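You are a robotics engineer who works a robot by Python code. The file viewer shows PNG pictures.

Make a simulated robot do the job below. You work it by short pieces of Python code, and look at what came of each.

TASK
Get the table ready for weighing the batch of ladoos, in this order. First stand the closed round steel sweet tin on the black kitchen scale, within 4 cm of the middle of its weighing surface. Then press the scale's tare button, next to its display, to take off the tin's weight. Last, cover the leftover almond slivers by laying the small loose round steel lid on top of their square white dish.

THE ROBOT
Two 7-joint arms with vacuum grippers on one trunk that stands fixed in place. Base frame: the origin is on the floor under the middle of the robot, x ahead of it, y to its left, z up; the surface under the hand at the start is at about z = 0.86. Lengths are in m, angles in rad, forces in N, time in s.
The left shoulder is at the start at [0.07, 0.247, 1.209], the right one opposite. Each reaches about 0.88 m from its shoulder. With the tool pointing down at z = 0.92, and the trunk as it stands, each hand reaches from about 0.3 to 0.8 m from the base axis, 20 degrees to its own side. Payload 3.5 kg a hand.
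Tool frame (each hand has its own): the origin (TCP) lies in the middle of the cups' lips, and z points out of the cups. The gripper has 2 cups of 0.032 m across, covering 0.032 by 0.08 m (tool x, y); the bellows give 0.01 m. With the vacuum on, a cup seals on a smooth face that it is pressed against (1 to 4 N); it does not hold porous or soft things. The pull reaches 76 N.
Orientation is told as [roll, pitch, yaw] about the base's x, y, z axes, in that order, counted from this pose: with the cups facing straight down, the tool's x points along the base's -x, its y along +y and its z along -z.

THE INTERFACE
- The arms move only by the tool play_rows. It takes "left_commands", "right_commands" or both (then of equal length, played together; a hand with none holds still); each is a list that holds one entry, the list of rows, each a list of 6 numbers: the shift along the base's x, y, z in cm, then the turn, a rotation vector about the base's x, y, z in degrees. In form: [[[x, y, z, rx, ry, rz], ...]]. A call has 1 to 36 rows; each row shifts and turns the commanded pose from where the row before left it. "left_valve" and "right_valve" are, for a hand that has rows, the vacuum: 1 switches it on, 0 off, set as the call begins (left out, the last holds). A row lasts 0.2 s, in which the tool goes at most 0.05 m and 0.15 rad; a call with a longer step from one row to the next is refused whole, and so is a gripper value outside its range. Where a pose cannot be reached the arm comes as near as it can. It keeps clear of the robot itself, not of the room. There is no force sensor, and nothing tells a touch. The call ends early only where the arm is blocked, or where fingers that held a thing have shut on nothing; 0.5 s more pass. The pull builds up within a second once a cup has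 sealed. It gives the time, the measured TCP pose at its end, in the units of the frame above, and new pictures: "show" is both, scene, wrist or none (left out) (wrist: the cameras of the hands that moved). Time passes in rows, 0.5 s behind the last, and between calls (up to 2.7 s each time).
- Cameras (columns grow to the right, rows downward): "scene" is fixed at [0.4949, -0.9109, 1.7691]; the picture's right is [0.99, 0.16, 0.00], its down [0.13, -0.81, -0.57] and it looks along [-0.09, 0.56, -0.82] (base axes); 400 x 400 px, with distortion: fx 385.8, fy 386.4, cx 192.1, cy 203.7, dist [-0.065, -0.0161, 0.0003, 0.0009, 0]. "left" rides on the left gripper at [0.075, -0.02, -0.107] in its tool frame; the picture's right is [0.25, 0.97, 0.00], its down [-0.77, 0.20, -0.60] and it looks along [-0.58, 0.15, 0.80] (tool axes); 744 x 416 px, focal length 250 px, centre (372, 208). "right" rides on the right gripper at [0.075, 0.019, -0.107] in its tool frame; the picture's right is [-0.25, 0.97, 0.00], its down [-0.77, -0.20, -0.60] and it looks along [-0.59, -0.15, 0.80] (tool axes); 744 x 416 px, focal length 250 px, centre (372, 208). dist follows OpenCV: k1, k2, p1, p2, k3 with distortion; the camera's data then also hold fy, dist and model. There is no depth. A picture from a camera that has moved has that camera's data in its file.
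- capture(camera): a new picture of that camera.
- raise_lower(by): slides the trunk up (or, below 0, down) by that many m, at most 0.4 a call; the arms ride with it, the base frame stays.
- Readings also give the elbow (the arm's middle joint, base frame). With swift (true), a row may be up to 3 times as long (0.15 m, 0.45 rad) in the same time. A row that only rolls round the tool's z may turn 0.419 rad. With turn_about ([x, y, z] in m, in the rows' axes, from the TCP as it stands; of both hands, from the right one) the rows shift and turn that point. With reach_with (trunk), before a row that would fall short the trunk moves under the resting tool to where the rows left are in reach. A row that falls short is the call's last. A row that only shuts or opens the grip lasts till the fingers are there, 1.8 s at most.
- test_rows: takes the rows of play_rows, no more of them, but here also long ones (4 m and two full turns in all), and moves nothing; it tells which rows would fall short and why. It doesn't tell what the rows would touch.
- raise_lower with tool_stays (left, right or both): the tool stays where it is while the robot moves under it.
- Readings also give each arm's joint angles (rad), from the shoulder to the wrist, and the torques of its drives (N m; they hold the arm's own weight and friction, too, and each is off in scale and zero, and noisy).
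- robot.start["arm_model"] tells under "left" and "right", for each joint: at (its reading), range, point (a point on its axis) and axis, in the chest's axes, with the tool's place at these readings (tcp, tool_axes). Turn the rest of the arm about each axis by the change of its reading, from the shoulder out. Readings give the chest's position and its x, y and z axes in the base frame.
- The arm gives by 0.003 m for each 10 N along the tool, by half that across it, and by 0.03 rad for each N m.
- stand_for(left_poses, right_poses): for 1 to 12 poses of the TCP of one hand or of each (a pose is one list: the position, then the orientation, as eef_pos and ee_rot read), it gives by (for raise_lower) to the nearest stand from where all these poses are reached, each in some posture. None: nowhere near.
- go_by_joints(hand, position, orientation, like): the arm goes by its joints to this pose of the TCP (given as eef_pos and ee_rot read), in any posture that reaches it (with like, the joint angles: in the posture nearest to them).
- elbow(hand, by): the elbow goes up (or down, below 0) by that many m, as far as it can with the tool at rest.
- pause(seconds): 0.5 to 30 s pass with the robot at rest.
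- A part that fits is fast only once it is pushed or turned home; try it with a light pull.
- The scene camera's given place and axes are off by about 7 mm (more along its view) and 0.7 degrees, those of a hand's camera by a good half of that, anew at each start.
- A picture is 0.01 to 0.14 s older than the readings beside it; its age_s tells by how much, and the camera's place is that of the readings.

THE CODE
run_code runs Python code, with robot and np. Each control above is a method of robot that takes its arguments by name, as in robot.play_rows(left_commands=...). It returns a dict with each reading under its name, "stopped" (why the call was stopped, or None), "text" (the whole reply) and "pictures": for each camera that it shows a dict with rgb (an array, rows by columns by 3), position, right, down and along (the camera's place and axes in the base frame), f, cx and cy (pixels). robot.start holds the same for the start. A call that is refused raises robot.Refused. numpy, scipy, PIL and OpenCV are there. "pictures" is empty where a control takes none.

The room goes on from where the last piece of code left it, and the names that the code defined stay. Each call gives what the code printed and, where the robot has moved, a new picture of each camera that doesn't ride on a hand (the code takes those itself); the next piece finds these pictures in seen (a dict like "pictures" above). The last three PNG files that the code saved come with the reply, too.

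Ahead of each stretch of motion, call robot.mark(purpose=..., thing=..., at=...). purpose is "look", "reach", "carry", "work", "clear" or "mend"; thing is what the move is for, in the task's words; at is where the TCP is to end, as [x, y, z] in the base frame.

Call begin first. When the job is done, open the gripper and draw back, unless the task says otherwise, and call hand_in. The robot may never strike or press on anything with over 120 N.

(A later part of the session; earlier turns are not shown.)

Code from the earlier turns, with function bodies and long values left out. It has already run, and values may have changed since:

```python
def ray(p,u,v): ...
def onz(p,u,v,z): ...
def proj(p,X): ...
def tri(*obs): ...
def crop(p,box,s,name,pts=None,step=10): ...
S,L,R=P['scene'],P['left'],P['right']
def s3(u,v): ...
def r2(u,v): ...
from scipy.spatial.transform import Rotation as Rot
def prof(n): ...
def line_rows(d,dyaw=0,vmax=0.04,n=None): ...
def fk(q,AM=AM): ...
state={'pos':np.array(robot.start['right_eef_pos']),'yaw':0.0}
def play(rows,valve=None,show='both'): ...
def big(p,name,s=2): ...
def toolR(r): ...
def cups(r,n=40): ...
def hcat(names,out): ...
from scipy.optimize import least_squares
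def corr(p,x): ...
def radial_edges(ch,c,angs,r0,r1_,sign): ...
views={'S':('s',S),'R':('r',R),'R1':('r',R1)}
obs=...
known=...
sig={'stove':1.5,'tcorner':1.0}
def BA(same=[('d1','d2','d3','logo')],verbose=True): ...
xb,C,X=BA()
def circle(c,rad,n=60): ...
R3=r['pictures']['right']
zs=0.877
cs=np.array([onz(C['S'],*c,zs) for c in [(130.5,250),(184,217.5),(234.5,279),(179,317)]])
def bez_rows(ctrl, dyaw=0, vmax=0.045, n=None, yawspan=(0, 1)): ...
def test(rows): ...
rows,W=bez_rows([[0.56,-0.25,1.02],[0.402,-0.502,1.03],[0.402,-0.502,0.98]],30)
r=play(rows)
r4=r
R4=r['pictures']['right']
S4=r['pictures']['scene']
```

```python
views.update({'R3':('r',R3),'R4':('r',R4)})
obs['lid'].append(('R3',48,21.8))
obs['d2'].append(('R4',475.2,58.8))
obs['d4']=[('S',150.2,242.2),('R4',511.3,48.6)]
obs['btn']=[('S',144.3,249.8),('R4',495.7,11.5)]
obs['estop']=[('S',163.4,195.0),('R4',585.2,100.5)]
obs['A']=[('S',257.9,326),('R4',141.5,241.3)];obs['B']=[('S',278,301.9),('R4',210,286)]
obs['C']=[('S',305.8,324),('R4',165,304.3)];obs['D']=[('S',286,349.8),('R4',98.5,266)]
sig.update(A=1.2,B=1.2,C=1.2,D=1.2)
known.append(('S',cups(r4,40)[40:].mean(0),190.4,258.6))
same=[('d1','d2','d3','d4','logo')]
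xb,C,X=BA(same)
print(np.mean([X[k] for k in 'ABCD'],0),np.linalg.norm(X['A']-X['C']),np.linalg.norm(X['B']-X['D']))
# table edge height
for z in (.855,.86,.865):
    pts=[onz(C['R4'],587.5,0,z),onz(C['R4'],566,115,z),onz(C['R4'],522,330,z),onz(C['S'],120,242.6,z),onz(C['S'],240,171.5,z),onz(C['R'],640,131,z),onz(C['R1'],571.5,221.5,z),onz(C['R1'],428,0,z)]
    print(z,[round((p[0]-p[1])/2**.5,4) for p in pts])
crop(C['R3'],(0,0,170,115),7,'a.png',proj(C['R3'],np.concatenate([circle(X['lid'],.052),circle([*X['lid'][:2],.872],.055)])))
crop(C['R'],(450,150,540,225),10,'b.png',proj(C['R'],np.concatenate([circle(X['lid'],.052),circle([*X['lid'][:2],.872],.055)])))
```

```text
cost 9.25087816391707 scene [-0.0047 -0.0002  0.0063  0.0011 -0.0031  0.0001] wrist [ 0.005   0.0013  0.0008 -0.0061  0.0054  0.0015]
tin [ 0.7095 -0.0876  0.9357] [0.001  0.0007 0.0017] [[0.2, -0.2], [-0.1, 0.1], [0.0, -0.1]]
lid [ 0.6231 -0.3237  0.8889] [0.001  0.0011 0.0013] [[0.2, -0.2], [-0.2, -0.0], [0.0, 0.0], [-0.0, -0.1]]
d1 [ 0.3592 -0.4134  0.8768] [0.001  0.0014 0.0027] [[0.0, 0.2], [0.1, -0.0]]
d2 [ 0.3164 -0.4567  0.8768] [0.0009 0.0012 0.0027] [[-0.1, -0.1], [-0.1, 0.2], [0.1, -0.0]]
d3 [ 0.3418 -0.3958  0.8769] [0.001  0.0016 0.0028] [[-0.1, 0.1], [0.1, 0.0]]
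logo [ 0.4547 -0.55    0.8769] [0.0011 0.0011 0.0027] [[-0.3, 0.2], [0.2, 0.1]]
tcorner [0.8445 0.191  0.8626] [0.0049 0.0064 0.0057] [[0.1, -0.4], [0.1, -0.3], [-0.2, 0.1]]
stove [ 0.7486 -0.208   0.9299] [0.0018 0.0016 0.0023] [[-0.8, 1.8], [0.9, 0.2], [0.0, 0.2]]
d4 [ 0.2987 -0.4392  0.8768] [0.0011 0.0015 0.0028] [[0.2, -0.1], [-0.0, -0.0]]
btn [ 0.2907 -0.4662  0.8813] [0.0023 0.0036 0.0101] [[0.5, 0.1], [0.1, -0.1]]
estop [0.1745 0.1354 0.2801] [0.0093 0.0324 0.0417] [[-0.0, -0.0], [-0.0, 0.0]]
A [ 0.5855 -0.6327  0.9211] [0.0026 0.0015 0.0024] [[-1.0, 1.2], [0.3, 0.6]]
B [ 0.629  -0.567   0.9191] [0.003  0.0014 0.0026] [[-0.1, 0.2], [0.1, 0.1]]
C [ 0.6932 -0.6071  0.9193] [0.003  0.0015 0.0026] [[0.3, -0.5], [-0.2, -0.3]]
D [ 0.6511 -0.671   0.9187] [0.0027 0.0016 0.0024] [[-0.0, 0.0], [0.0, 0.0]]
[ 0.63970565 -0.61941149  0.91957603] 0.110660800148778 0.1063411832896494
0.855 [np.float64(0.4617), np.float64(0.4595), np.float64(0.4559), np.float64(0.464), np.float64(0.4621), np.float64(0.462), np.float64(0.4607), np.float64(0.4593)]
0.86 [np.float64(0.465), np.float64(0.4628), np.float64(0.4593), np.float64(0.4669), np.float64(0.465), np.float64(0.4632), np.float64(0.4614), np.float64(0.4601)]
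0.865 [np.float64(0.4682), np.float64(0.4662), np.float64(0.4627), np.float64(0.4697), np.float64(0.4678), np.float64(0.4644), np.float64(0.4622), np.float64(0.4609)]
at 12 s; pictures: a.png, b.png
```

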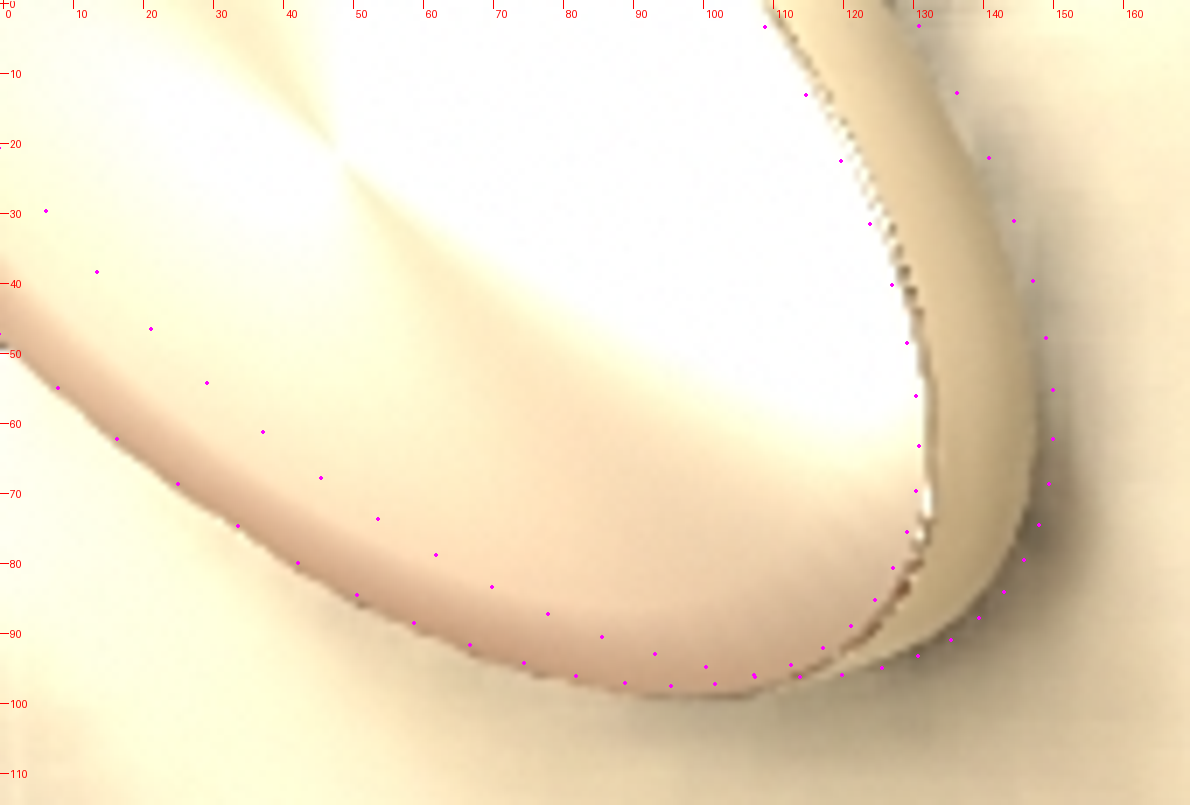

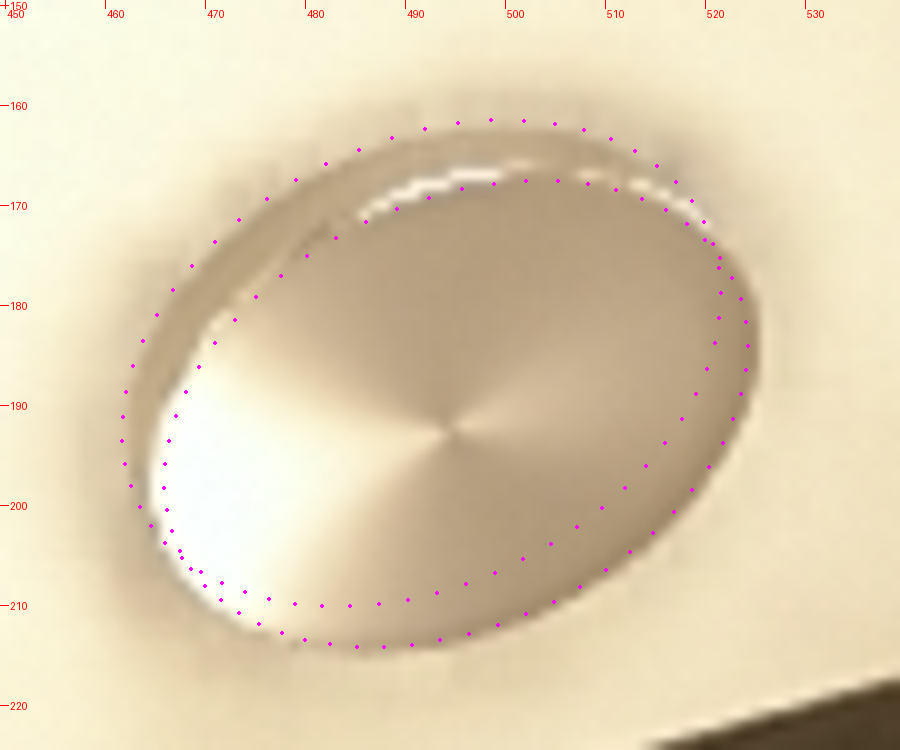

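```python
robot.mark(purpose='carry',thing='closed round steel sweet tin',at=[0.402,-0.502,0.950])
r=play(line_rows([0,0,0.950-state['pos'][2]],0,n=5));r5=r;R5=r['pictures']['right'];S5=r['pictures']['scene'];big(R5,'a.png');crop(S5,(120,200,245,325),8,'b.png')
```

```text
time: 13.0
right_eef_pos: [0.4019, -0.5007, 0.953]
right_ee_rot: [-0.004, 0.003, 0.79]
right_joint angles: [2.255, 0.164, -0.81, 1.998, -0.541, -0.318, -1.276]
right_joint torques: [-10.05, 6.73, 8.78, 7.88, -0.14, -0.12, -0.14]
right_elbow: [0.3519, -0.3259, 1.4125]
right joints allow a turn about the tool's z of: [4.538, -1.92]
trunk travel left (down, up): [-0.705, 0.135]
chest position: [-0.0002, 0.0011, 1.2098]
chest axes: [[1.0, 0.0, 0.0002], [0.0, 1.0, -0.0006], [-0.0002, 0.0006, 1.0]]
cmd {'pos': array([ 0.402, -0.502,  0.95 ]), 'yaw': np.float64(45.0)} stopped None
at 13 s; pictures: scene, a.png, b.png
```

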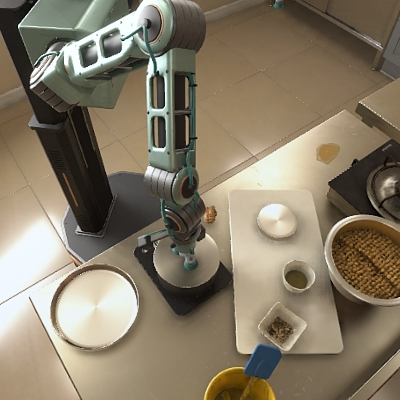

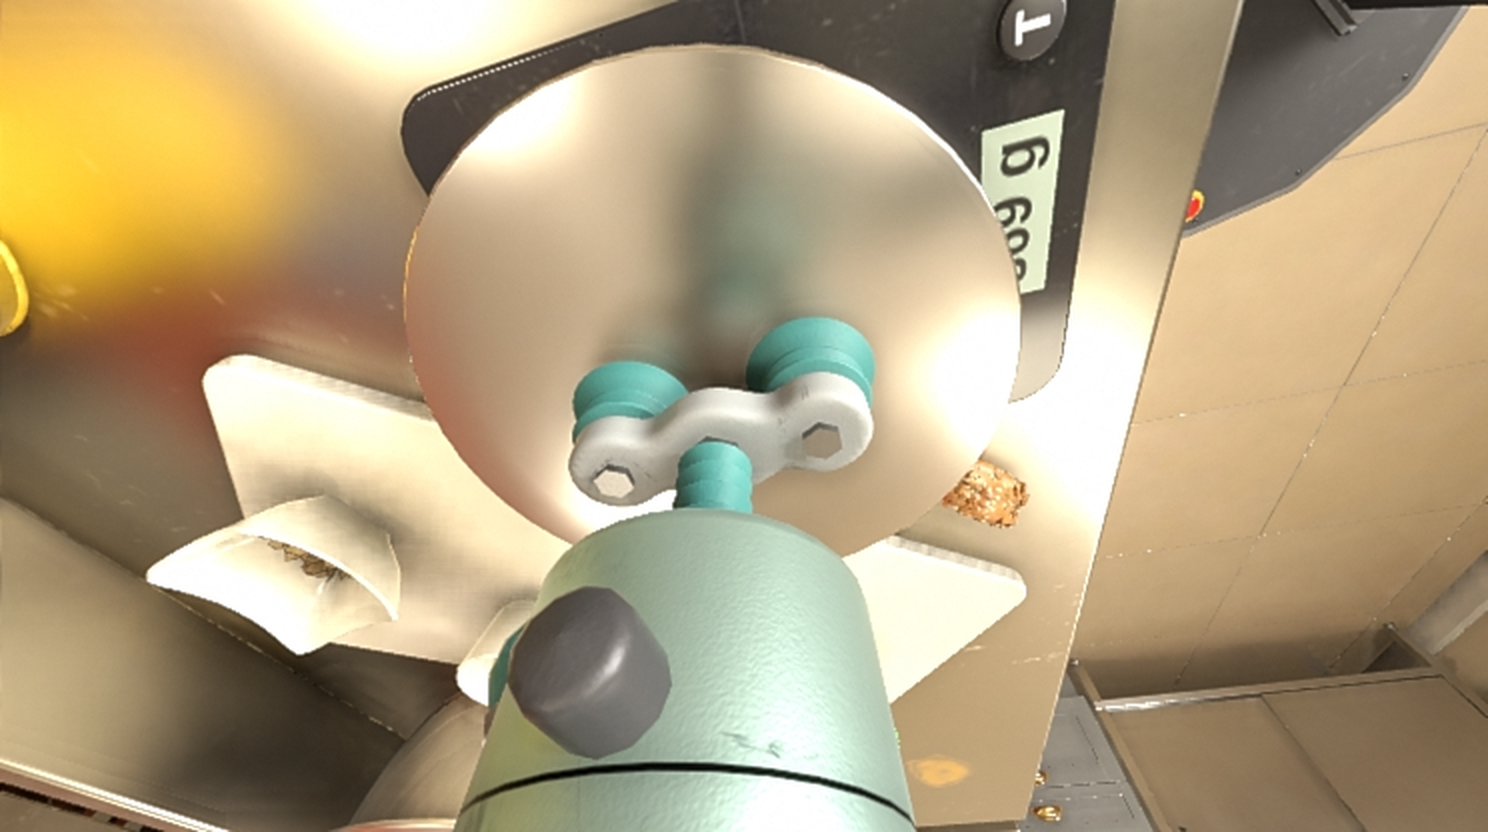

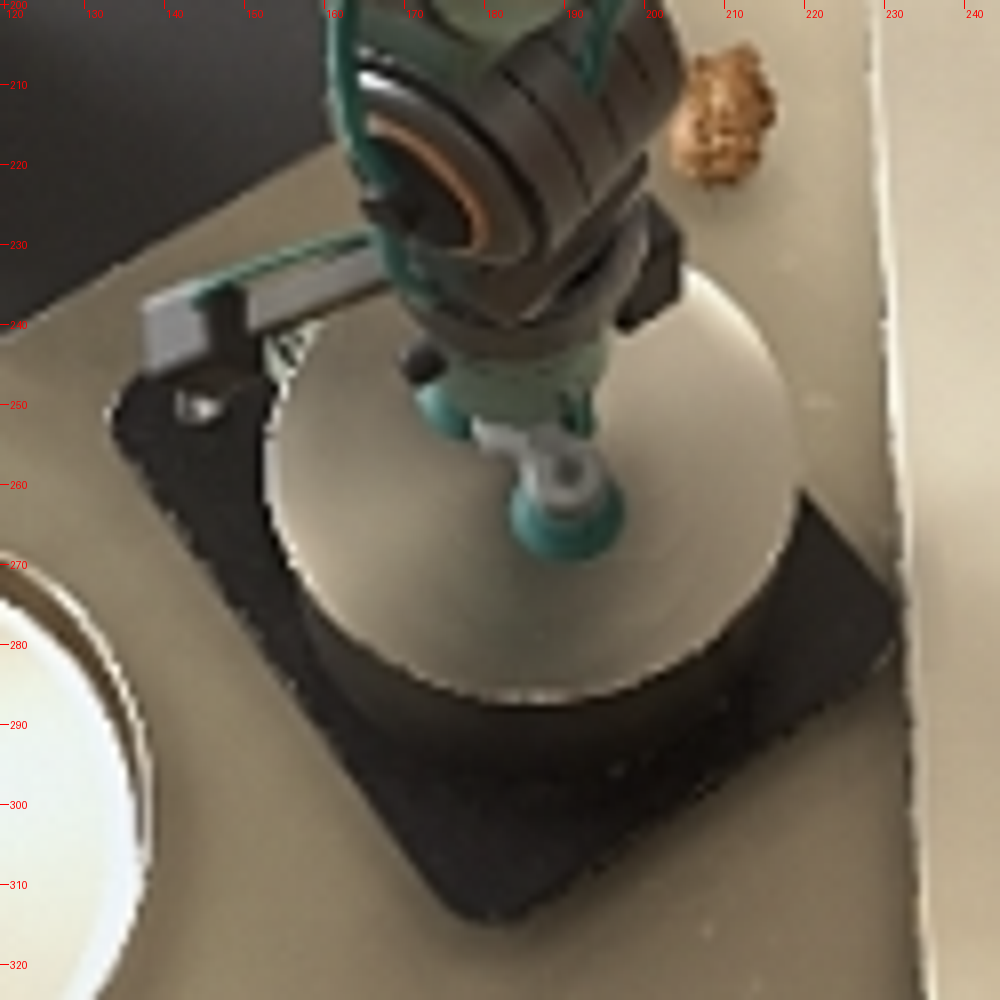

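```python
views['R5']=('r',R5)
crop(R5,(470,0,570,80),11,'a.png')
crop(R5,(60,235,215,340),7,'b.png')
rows,W=bez_rows([[0.402,-0.502,1.02],[0.30,-0.46,1.0],[0.262,-0.443,1.02],[0.275,-0.451,0.97],[0.275,-0.451,0.903]],0,vmax=0.04)
tc=np.array([0.4035,-0.500])
for w in W: print(w.round(3),'gap xy',round(np.linalg.norm(w[:2]+.024*np.array([.707,-.707])-tc)-.093,3),'gap z',round(w[2]-.954,3))
test(rows+[[0,0,-3,0,0,0]])
```

```text
[ 0.402 -0.502  0.95 ] gap xy -0.069 gap z -0.004
[ 0.402 -0.502  0.956] gap xy -0.069 gap z 0.002
[ 0.397 -0.5    0.972] gap xy -0.074 gap z 0.018
[ 0.378 -0.492  0.99 ] gap xy -0.081 gap z 0.036
[ 0.348 -0.48   1.   ] gap xy -0.054 gap z 0.046
[ 0.313 -0.465  1.002] gap xy -0.017 gap z 0.048
[ 0.282 -0.453  0.986] gap xy 0.016 gap z 0.032
[ 0.274 -0.45   0.954] gap xy 0.024 gap z -0.0
[ 0.275 -0.451  0.926] gap xy 0.024 gap z -0.028
[ 0.275 -0.451  0.909] gap xy 0.023 gap z -0.045
[ 0.275 -0.451  0.903] gap xy 0.023 gap z -0.051
every row is in reach
at 13 s; pictures: scene, a.png, b.png
```

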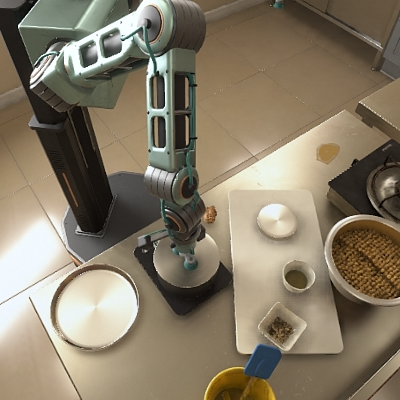

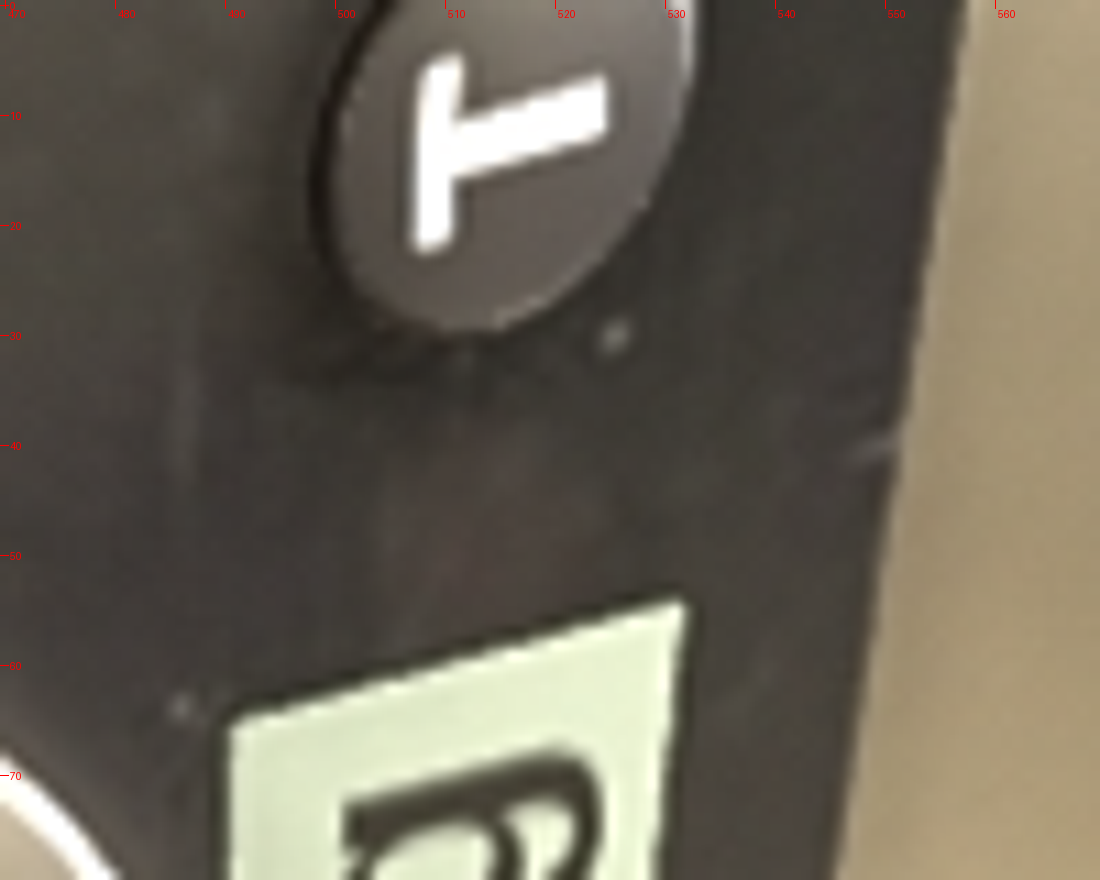

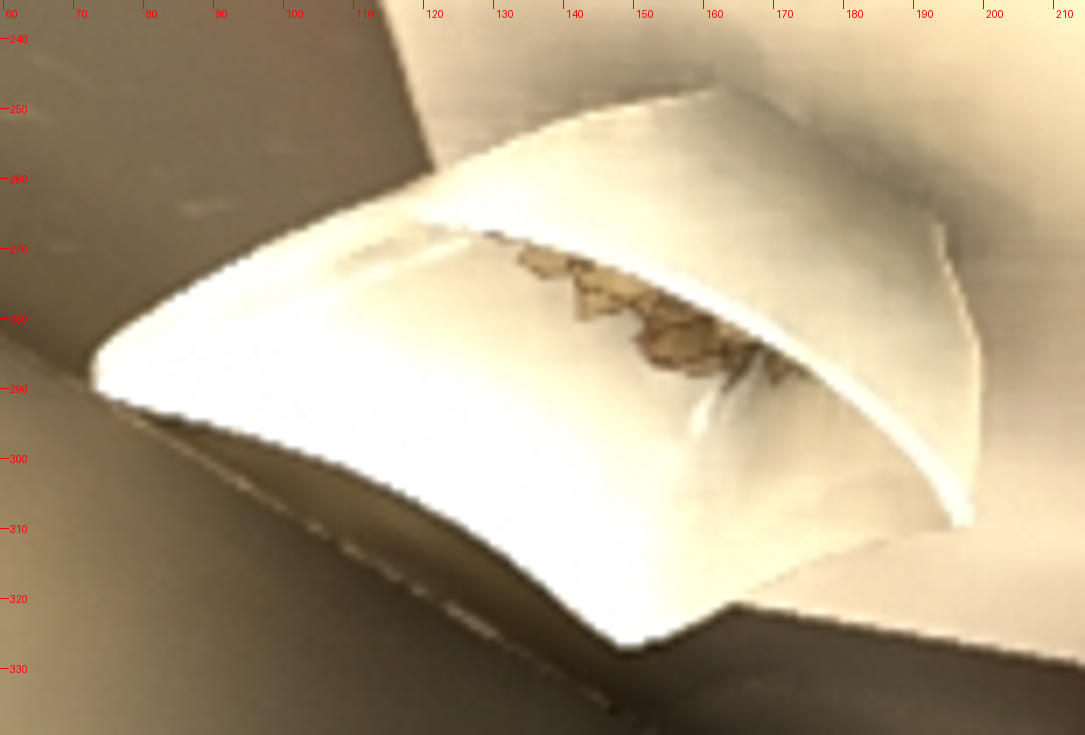

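```python
robot.mark(purpose='clear',thing='closed round steel sweet tin',at=[0.402,-0.502,0.953])
r=play([[0]*6,[0,0,0.25,0,0,0]],valve=0,show=None)
if r['right_joint torques'][0]>5:
    rows,W=bez_rows([[0.402,-0.502,1.02],[0.30,-0.46,1.0],[0.262,-0.443,1.02],[0.275,-0.451,0.97],[0.275,-0.451,0.903]],0,vmax=0.034)
    robot.mark(purpose='reach',thing="scale's tare button",at=[0.275,-0.451,0.882])
    r=play(rows);r6=r;R6=r['pictures']['right'];S6=r['pictures']['scene'];big(R6,'a.png');crop(S6,(110,190,245,325),8,'b.png')
```

```text
time: 14.1
right_eef_pos: [0.4021, -0.5007, 0.9527]
right_ee_rot: [-0.004, 0.003, 0.788]
right_joint angles: [2.255, 0.162, -0.808, 2.0, -0.541, -0.318, -1.274]
right_joint torques: [16.79, -6.66, -2.87, -2.75, 0.09, 0.04, -0.11]
right_elbow: [0.3519, -0.3259, 1.4125]
right joints allow a turn about the tool's z of: [4.538, -1.92]
trunk travel left (down, up): [-0.705, 0.135]
chest position: [0.0001, 0.0004, 1.2097]
chest axes: [[1.0, 0.0, -0.0001], [0.0, 1.0, 0.0], [0.0001, 0.0, 1.0]]
cmd {'pos': array([ 0.402 , -0.502 ,  0.9525]), 'yaw': np.float64(45.0)} stopped None
time: 16.8
right_eef_pos: [0.2737, -0.4506, 0.9]
right_ee_rot: [-0.004, 0.001, 0.789]
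right_joint angles: [2.182, 0.227, -0.841, 2.395, -0.553, 0.094, -1.546]
right_joint torques: [13.67, -4.98, -2.18, -0.07, 0.1, 0.15, -0.07]
right_elbow: [0.3615, -0.3487, 1.3881]
right joints allow a turn about the tool's z of: [4.538, -1.396]
trunk travel left (down, up): [-0.705, 0.135]
chest position: [0.0003, 0.0004, 1.2096]
chest axes: [[1.0, 0.0, -0.0003], [0.0, 1.0, 0.0], [0.0003, 0.0, 1.0]]
cmd {'pos': array([ 0.275, -0.451,  0.903]), 'yaw': np.float64(45.0)} stopped None
at 17 s; pictures: scene, a.png, b.png
```

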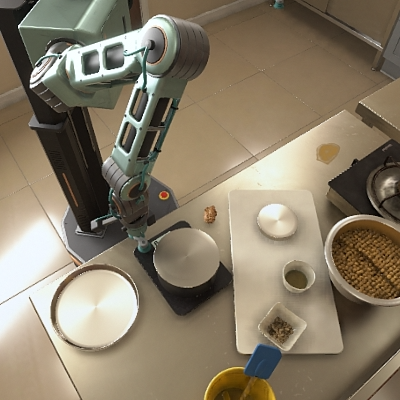

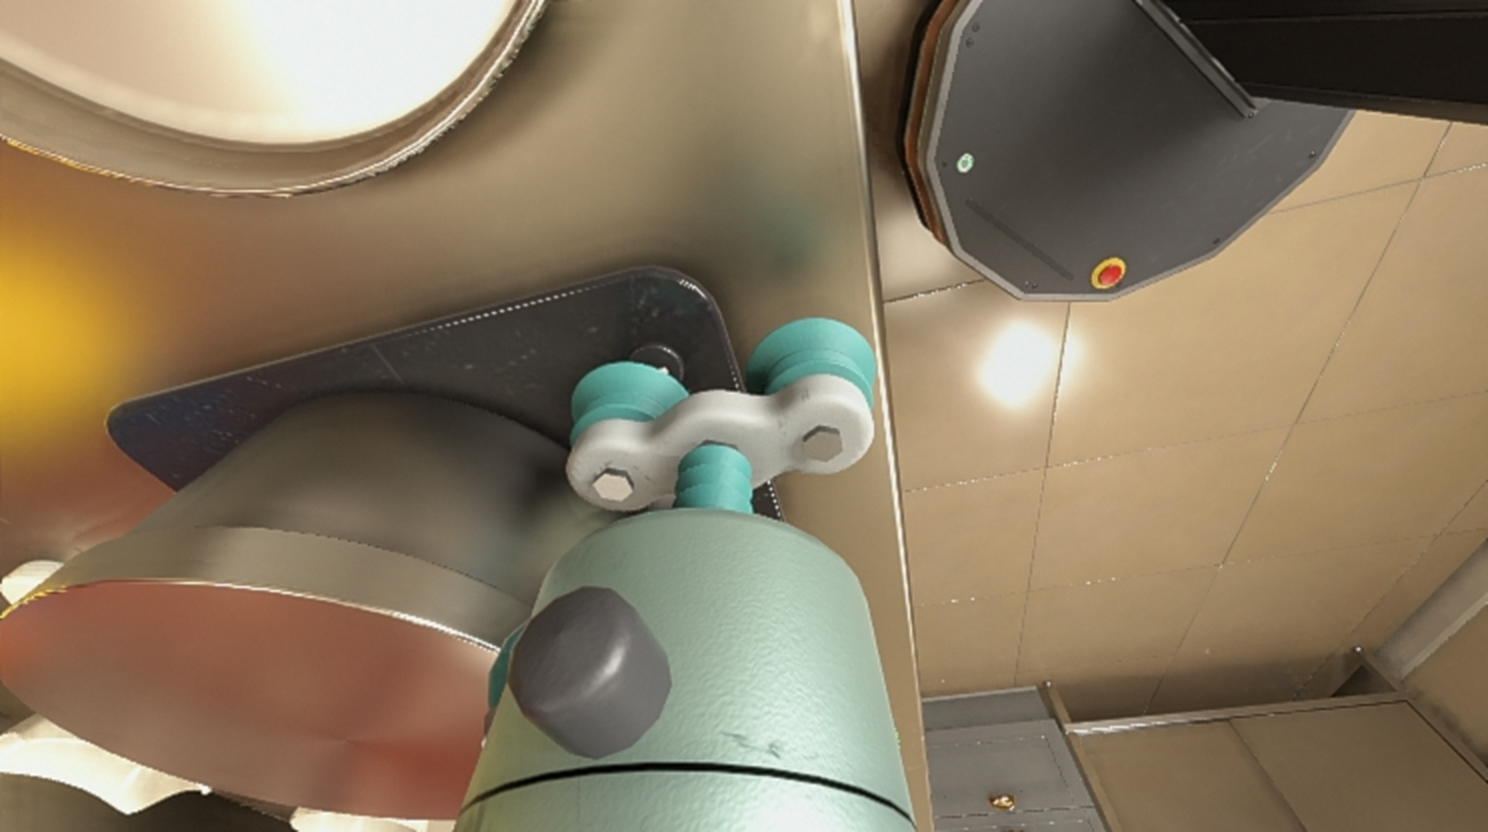

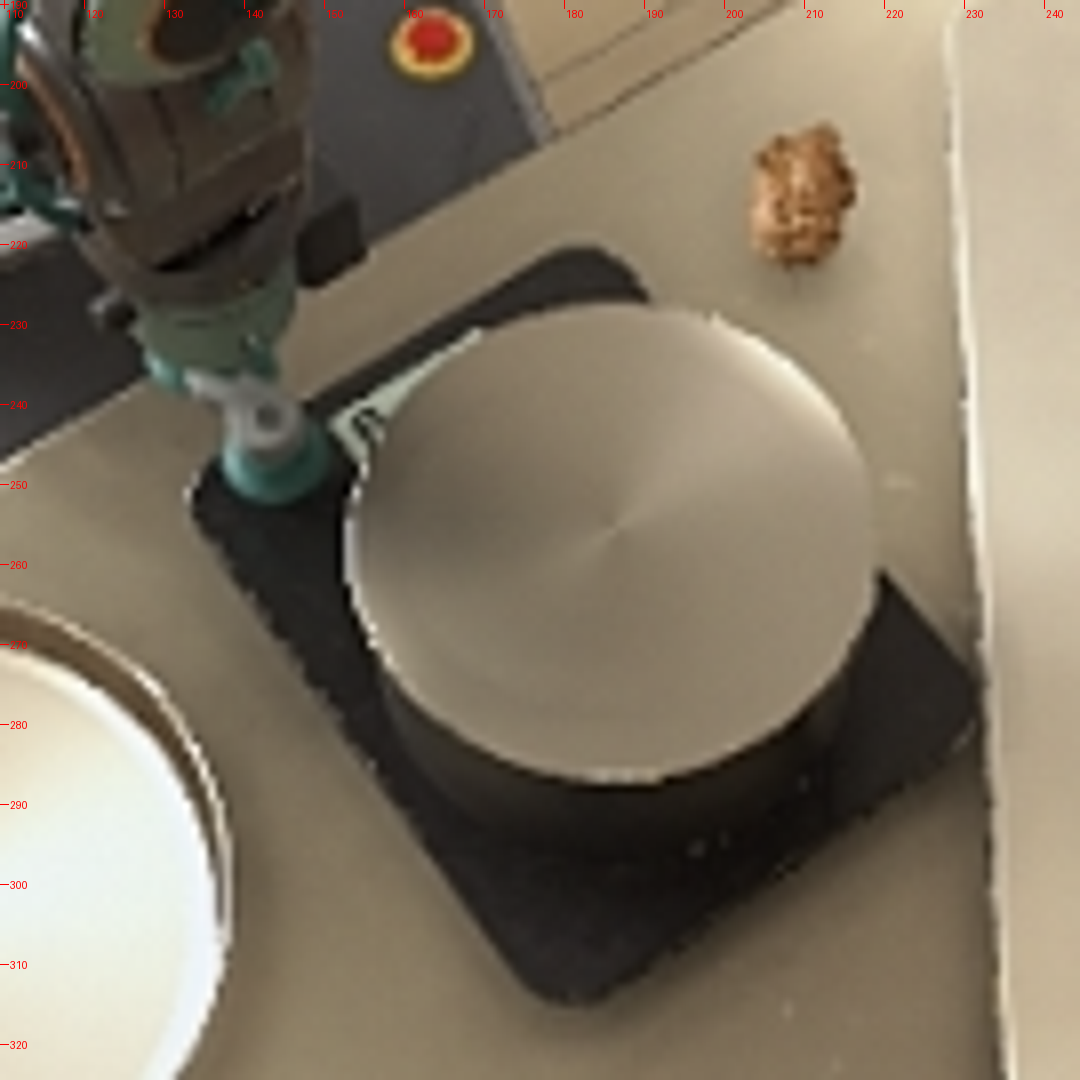

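```python
rr=robot.capture(camera='right');print(rr['text']);R6=rr['pictures']['right'];print(R6['position'],r6['pictures']['right']['position'])
views['R6']=('r',R6)
obs['d2'].append(('R5',490.2,65.5));obs['d4'].append(('R5',531.9,53.8));obs['btn'].append(('R5',516,11.3))
obs['estop'].append(('R6',554,136.3))
obs['tin2']=[('S',186.4,255.6),('R6',174,370)];sig['tin2']=1.5
obs['B'].append(('R5',197,309));obs['C'].append(('R5',149,326.8));obs['D'].append(('R5',73.6,289.5))
known.append(('S',cups(r6,40)[40:].mean(0),143.9,246.5))
xb,C,X=BA(same)
zb=X['d1'][2]+.003
b=onz(C['R5'],516,11.3,zb);print(b,[np.linalg.norm(onz(C['R5'],u,v,zb)-b).round(4) for u,v in [(499.3,15),(512,29.8),(532.8,3)]])
crop(C['R6'],(290,125,390,205),12,'a.png',proj(C['R6'],np.concatenate([circle(b,.009,30),[b]])))
```

```text
taken
[ 0.2071 -0.4885  1.0093] [ 0.2071 -0.4885  1.0093]
cost 10.30256378073138 scene [-0.0045  0.0002  0.0062  0.0015 -0.0035  0.0007] wrist [ 0.005   0.0014  0.001  -0.0053  0.0049  0.0016]
tin [ 0.7096 -0.0877  0.9353] [0.001  0.0007 0.0016] [[0.2, -0.2], [-0.1, 0.1], [0.0, -0.1]]
lid [ 0.6229 -0.3239  0.8887] [0.0009 0.001  0.0013] [[0.2, -0.2], [-0.2, 0.0], [0.1, 0.0], [-0.0, -0.1]]
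d1 [ 0.359  -0.4134  0.8769] [0.0009 0.0014 0.0025] [[0.0, 0.2], [0.1, -0.0]]
d2 [ 0.3162 -0.4567  0.8769] [0.0008 0.0012 0.0025] [[-0.1, -0.1], [-0.1, 0.1], [0.1, 0.0], [-0.0, -0.0]]
d3 [ 0.3416 -0.3959  0.8769] [0.0009 0.0015 0.0025] [[-0.1, 0.1], [0.1, 0.0]]
logo [ 0.4544 -0.5501  0.8769] [0.001  0.001  0.0025] [[-0.3, 0.2], [0.2, 0.1]]
tcorner [0.8447 0.1912 0.8619] [0.0048 0.0063 0.0056] [[0.1, -0.3], [0.1, -0.3], [-0.2, 0.1]]
stove [ 0.7486 -0.2081  0.9296] [0.0018 0.0016 0.0023] [[-0.8, 1.8], [0.9, 0.3], [0.0, 0.2]]
d4 [ 0.2984 -0.4392  0.8769] [0.0009 0.0014 0.0025] [[0.1, -0.1], [0.1, -0.1], [-0.1, 0.0]]
btn [ 0.2904 -0.4663  0.8814] [0.0019 0.0027 0.0073] [[0.5, 0.1], [0.1, -0.1], [-0.0, 0.1]]
estop [0.1718 0.1431 0.2705] [0.0037 0.0129 0.0163] [[-0.0, -0.1], [0.0, 0.0], [-0.1, -0.0]]
A [ 0.5854 -0.6328  0.9209] [0.0025 0.0014 0.0024] [[-1.0, 1.2], [0.3, 0.6]]
B [ 0.6289 -0.5671  0.9186] [0.0029 0.0011 0.0023] [[-0.1, 0.3], [0.1, -0.1], [-0.0, 0.2]]
C [ 0.6929 -0.6073  0.9191] [0.0029 0.0013 0.0023] [[0.2, -0.5], [-0.3, -0.2], [0.2, -0.0]]
D [ 0.6507 -0.6712  0.9187] [0.0025 0.0014 0.0021] [[-0.1, 0.0], [-0.3, 0.1], [0.3, -0.0]]
tin2 [ 0.4063 -0.4993  0.9506] [0.0035 0.0011 0.0017] [[0.1, -0.2], [-0.0, -0.0]]
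[ 0.29001368 -0.46571158  0.87992253] [np.float64(0.009), np.float64(0.0085), np.float64(0.0088)]
at 17 s; pictures: a.png
```

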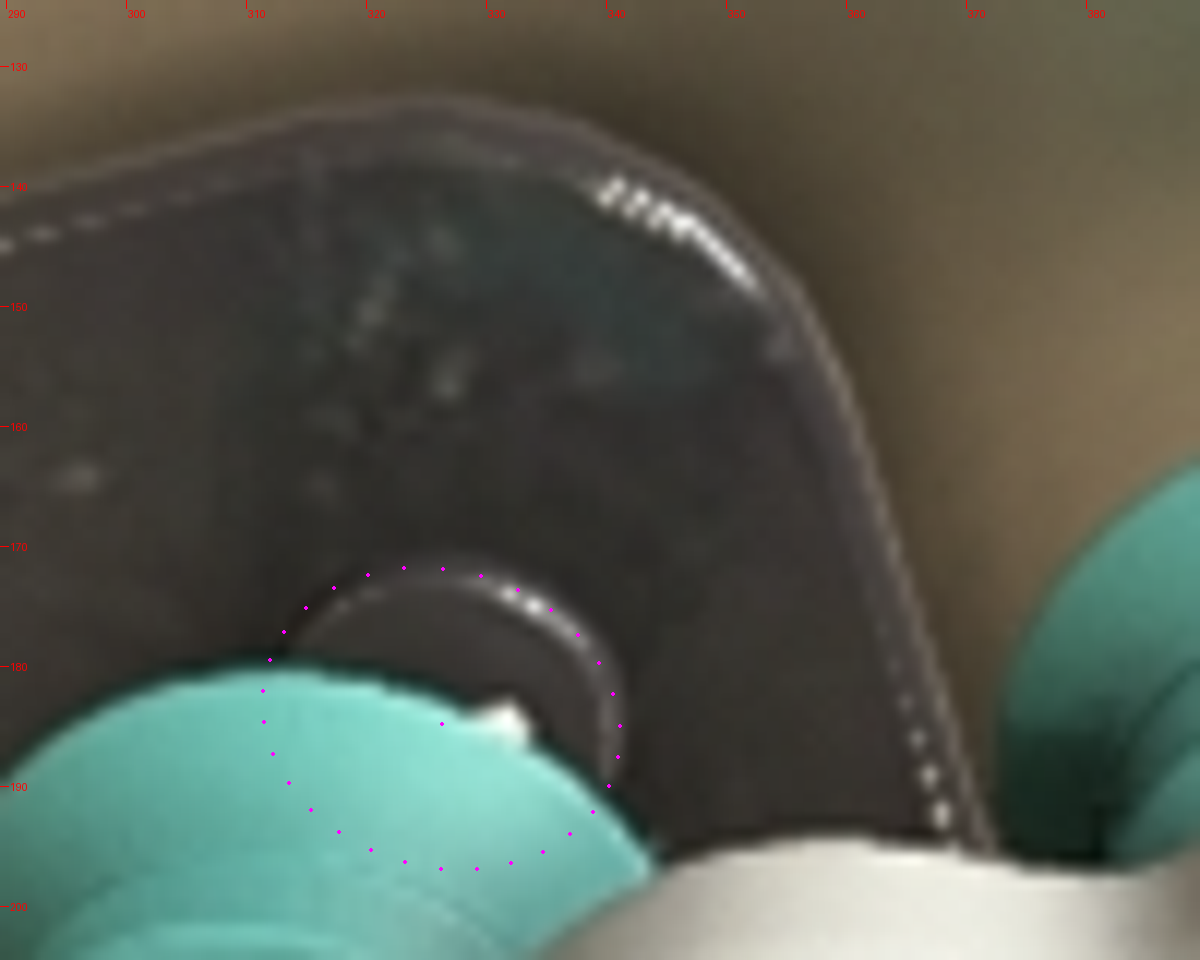

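```python
robot.mark(purpose='work',thing="scale's tare button",at=[0.275,-0.451,0.874])
r=play(line_rows([0.001,0,-0.027],0,n=5));r7=r;R7=r['pictures']['right'];S7=r['pictures']['scene'];big(R7,'a.png');crop(S7,(120,215,190,275),14,'b.png');crop(R7,(270,135,450,275),7,'c.png')
```

```text
time: 18.0
right_eef_pos: [0.2745, -0.4503, 0.8772]
right_ee_rot: [-0.002, 0.001, 0.789]
right_joint angles: [2.105, 0.26, -0.784, 2.354, -0.546, 0.15, -1.524]
right_joint torques: [14.3, -5.06, -2.06, 0.23, 0.14, 0.22, -0.07]
right_elbow: [0.3743, -0.359, 1.3645]
right joints allow a turn about the tool's z of: [4.538, -1.396]
trunk travel left (down, up): [-0.705, 0.135]
chest position: [0.0002, 0.0003, 1.2096]
chest axes: [[1.0, 0.0, -0.0002], [0.0, 1.0, 0.0001], [0.0002, -0.0001, 1.0]]
cmd {'pos': array([ 0.276, -0.451,  0.876]), 'yaw': np.float64(45.0)} stopped None
at 18 s; pictures: scene, a.png, b.png, c.png
```

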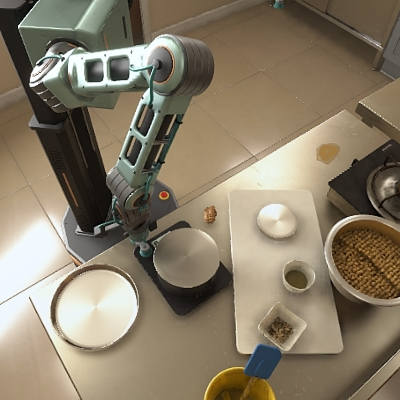

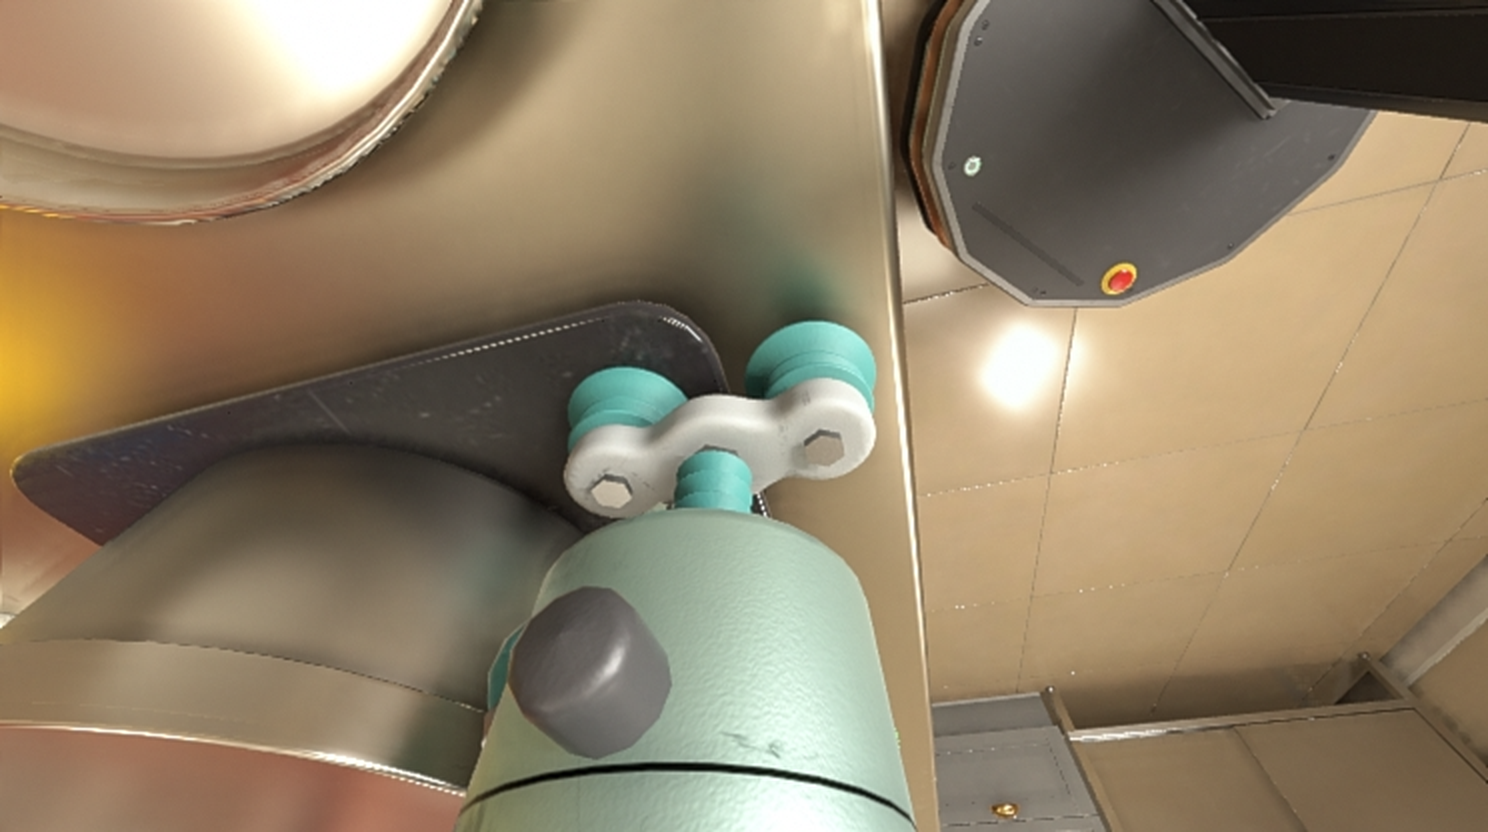

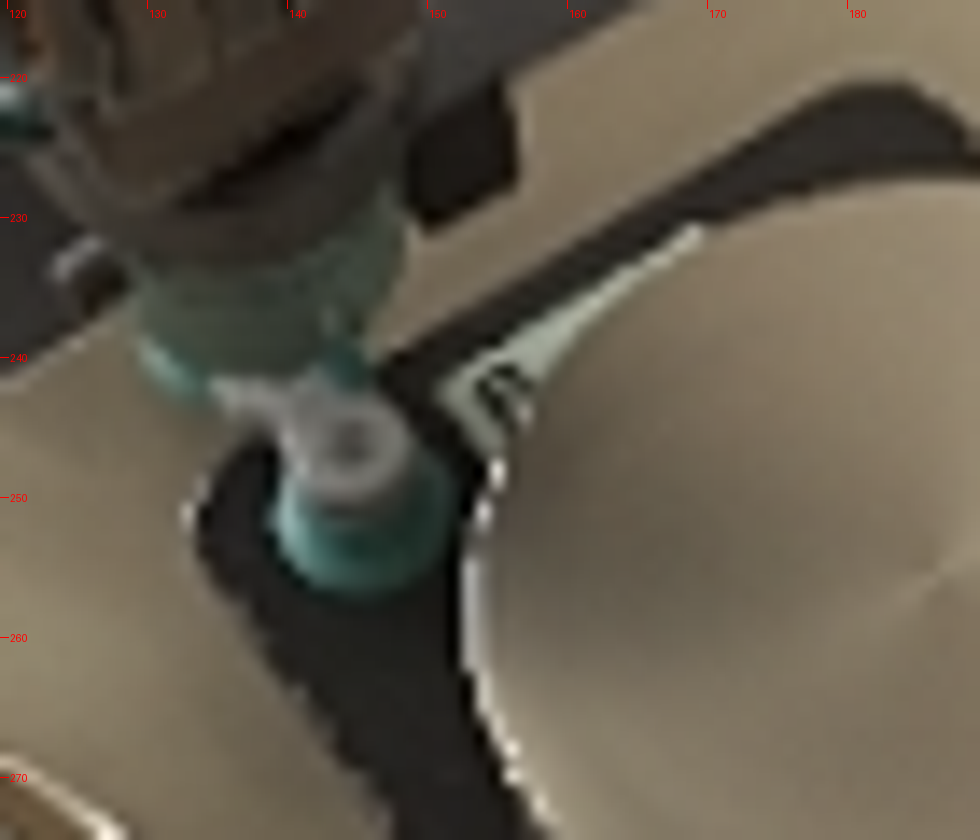

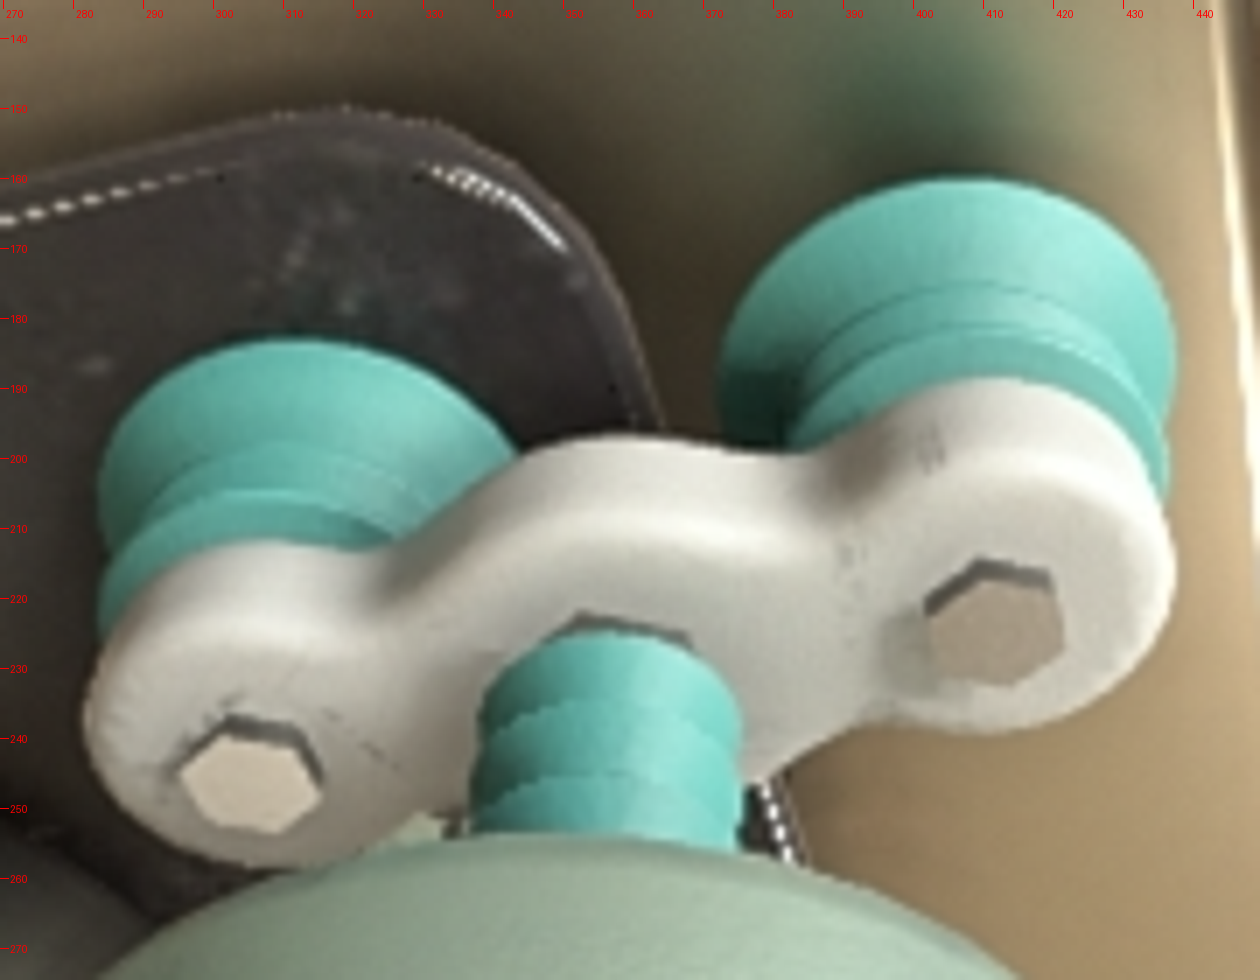

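```python
robot.mark(purpose='work',thing="scale's tare button",at=[0.275,-0.451,0.871])
r=play([[0,0,-.25,0,0,0]]*2);r8=r;R8=r['pictures']['right'];S8=r['pictures']['scene'];crop(S8,(120,215,190,275),14,'b.png');crop(R8,(270,135,450,275),7,'c.png')
```

```text
time: 18.7
right_eef_pos: [0.2733, -0.4512, 0.8715]
right_ee_rot: [-0.006, 0.001, 0.789]
right_joint angles: [2.091, 0.265, -0.773, 2.351, -0.545, 0.164, -1.52]
right_joint torques: [14.27, -4.4, -2.3, 0.33, 0.1, 0.41, -0.12]
right_elbow: [0.3779, -0.3612, 1.361]
right joints allow a turn about the tool's z of: [4.538, -1.396]
trunk travel left (down, up): [-0.705, 0.135]
chest position: [-0.0002, 0.0008, 1.2097]
chest axes: [[1.0, 0.0, 0.0002], [0.0, 1.0, -0.0004], [-0.0002, 0.0004, 1.0]]
cmd {'pos': array([ 0.276, -0.451,  0.871]), 'yaw': np.float64(45.0)} stopped None
at 19 s; pictures: scene, b.png, c.png
```

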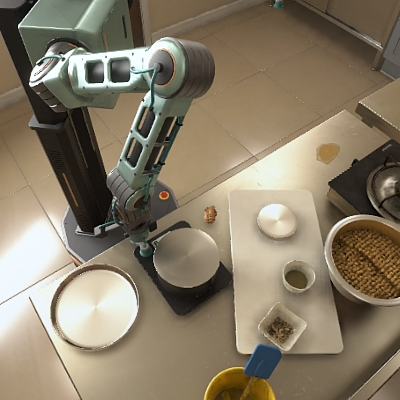

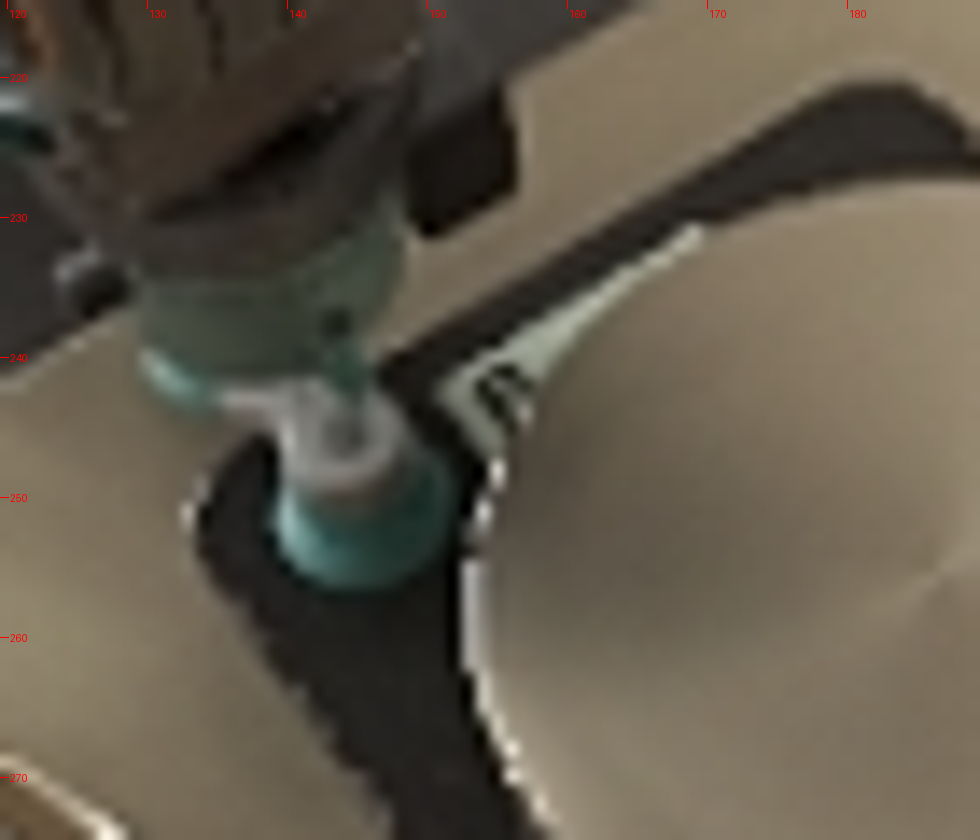

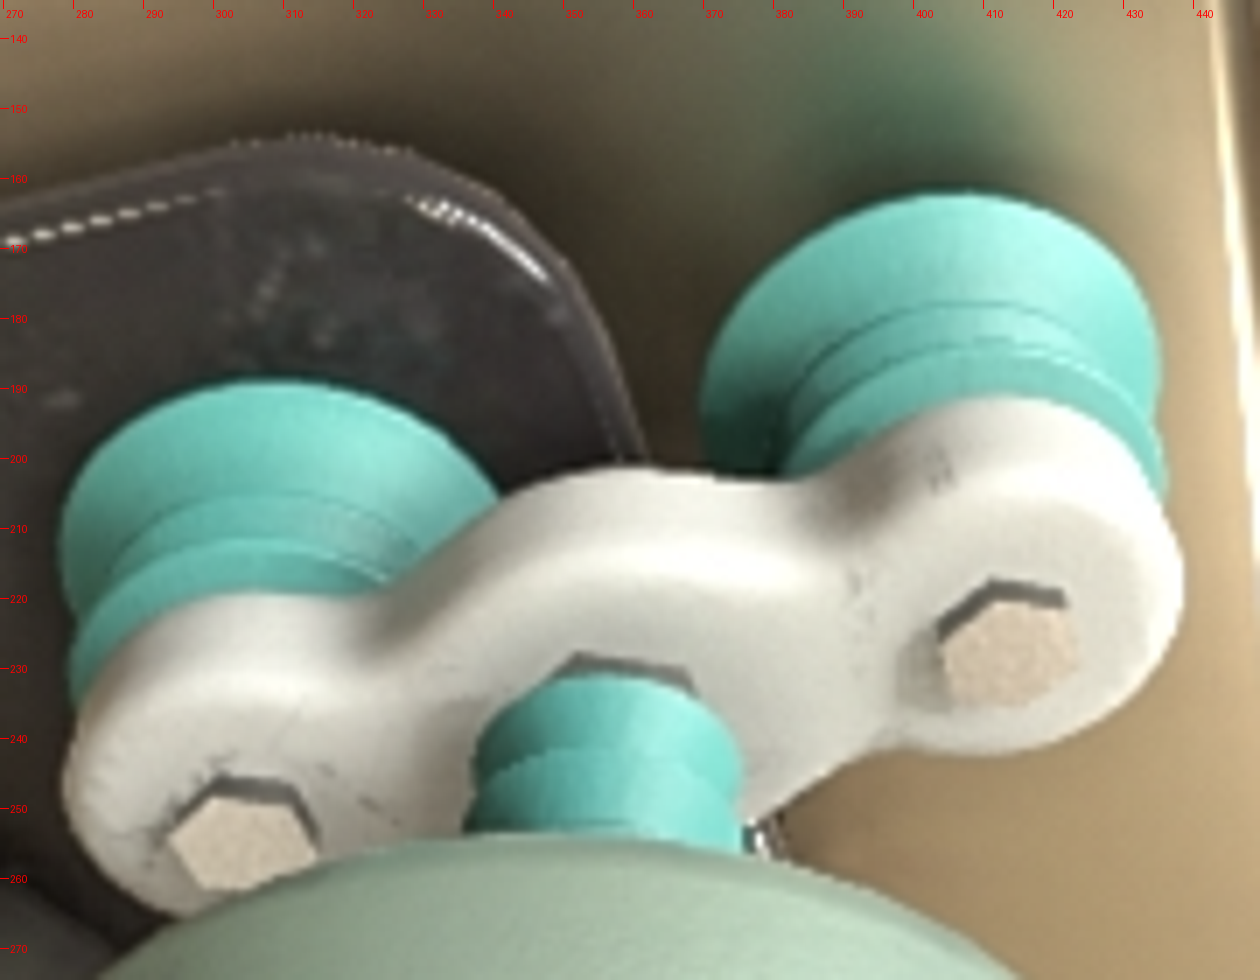

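```python
def fitcups(p,r):
    im=p['rgb'].astype(float);ch=-(im[...,1]-im[...,0])
    Cc=corr(p,xb[6:12]);Rt=toolR(r);T=np.array(r['right_eef_pos'])
    eP=radial_edges(ch,(404,188),np.arange(175,361,8),20,40,1);eM=radial_edges(ch,(310,210),np.arange(190,330,8),18,40,1)
    def geo(x):
        Rr=Rt@Rot.from_rotvec([x[2],0,0]).as_matrix();c=T+Rt@np.array([0,x[0],x[1]])
        return Rr,c
    def res(x):
        Rr,c=geo(x);o=[]
        for e,s in((eP,1),(eM,-1)):
            cc=c+Rr[:,1]*.024*s
            for a,b in e:
                oo,d=ray(Cc,a,b);Y=oo+d*((cc-oo)@Rr[:,2])/(d@Rr[:,2]);o.append((np.linalg.norm(Y-cc)-.016)/.0003)
        return o
    s=least_squares(res,[0,0,0],loss='soft_l1',x_scale=.01);Rr,c=geo(s.x)
    print('dy,dz,tilt',s.x.round(4),'cup centre',(c-Rr[:,1]*.024).round(4),'inner edge z',(c-Rr[:,1]*.008)[2].round(4),'other inner',(c+Rr[:,1]*.008).round(4),round(s.cost,1))
for p,r_ in((R6,r6),(R7,r7),(R8,r8)):fitcups(p,r_)
p=robot.capture(camera='right')['pictures']['right'];fitcups(p,r8)
s=robot.capture(camera='scene')['pictures']['scene']
for i,q in enumerate((S,S6,S8,s)):crop(q,(145,225,180,255),12,f't{i}.png')
hcat([f't{i}.png' for i in range(4)],'a.png')
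print(onz(corr(R8,xb[6:12]),360,195,.877))
```

```text
dy,dz,tilt [-0.0001 -0.0017 -0.0083] cup centre [ 0.2908 -0.4676  0.9016] inner edge z 0.9017 other inner [ 0.2681 -0.445   0.9018] 9.7
dy,dz,tilt [-0.0014 -0.0003  0.0135] cup centre [ 0.2925 -0.4682  0.8779] inner edge z 0.8776 other inner [ 0.2698 -0.4457  0.8774] 9.6
dy,dz,tilt [-0.0013 -0.0089  0.061 ] cup centre [ 0.2912 -0.469   0.882 ] inner edge z 0.881 other inner [ 0.2685 -0.4465  0.8799] 29.7
dy,dz,tilt [-0.0013 -0.0089  0.0622] cup centre [ 0.2912 -0.469   0.882 ] inner edge z 0.881 other inner [ 0.2685 -0.4465  0.8799] 28.8
[ 0.27019036 -0.45165868  0.877     ]
at 19 s; pictures: t2.png, t3.png, a.png
```

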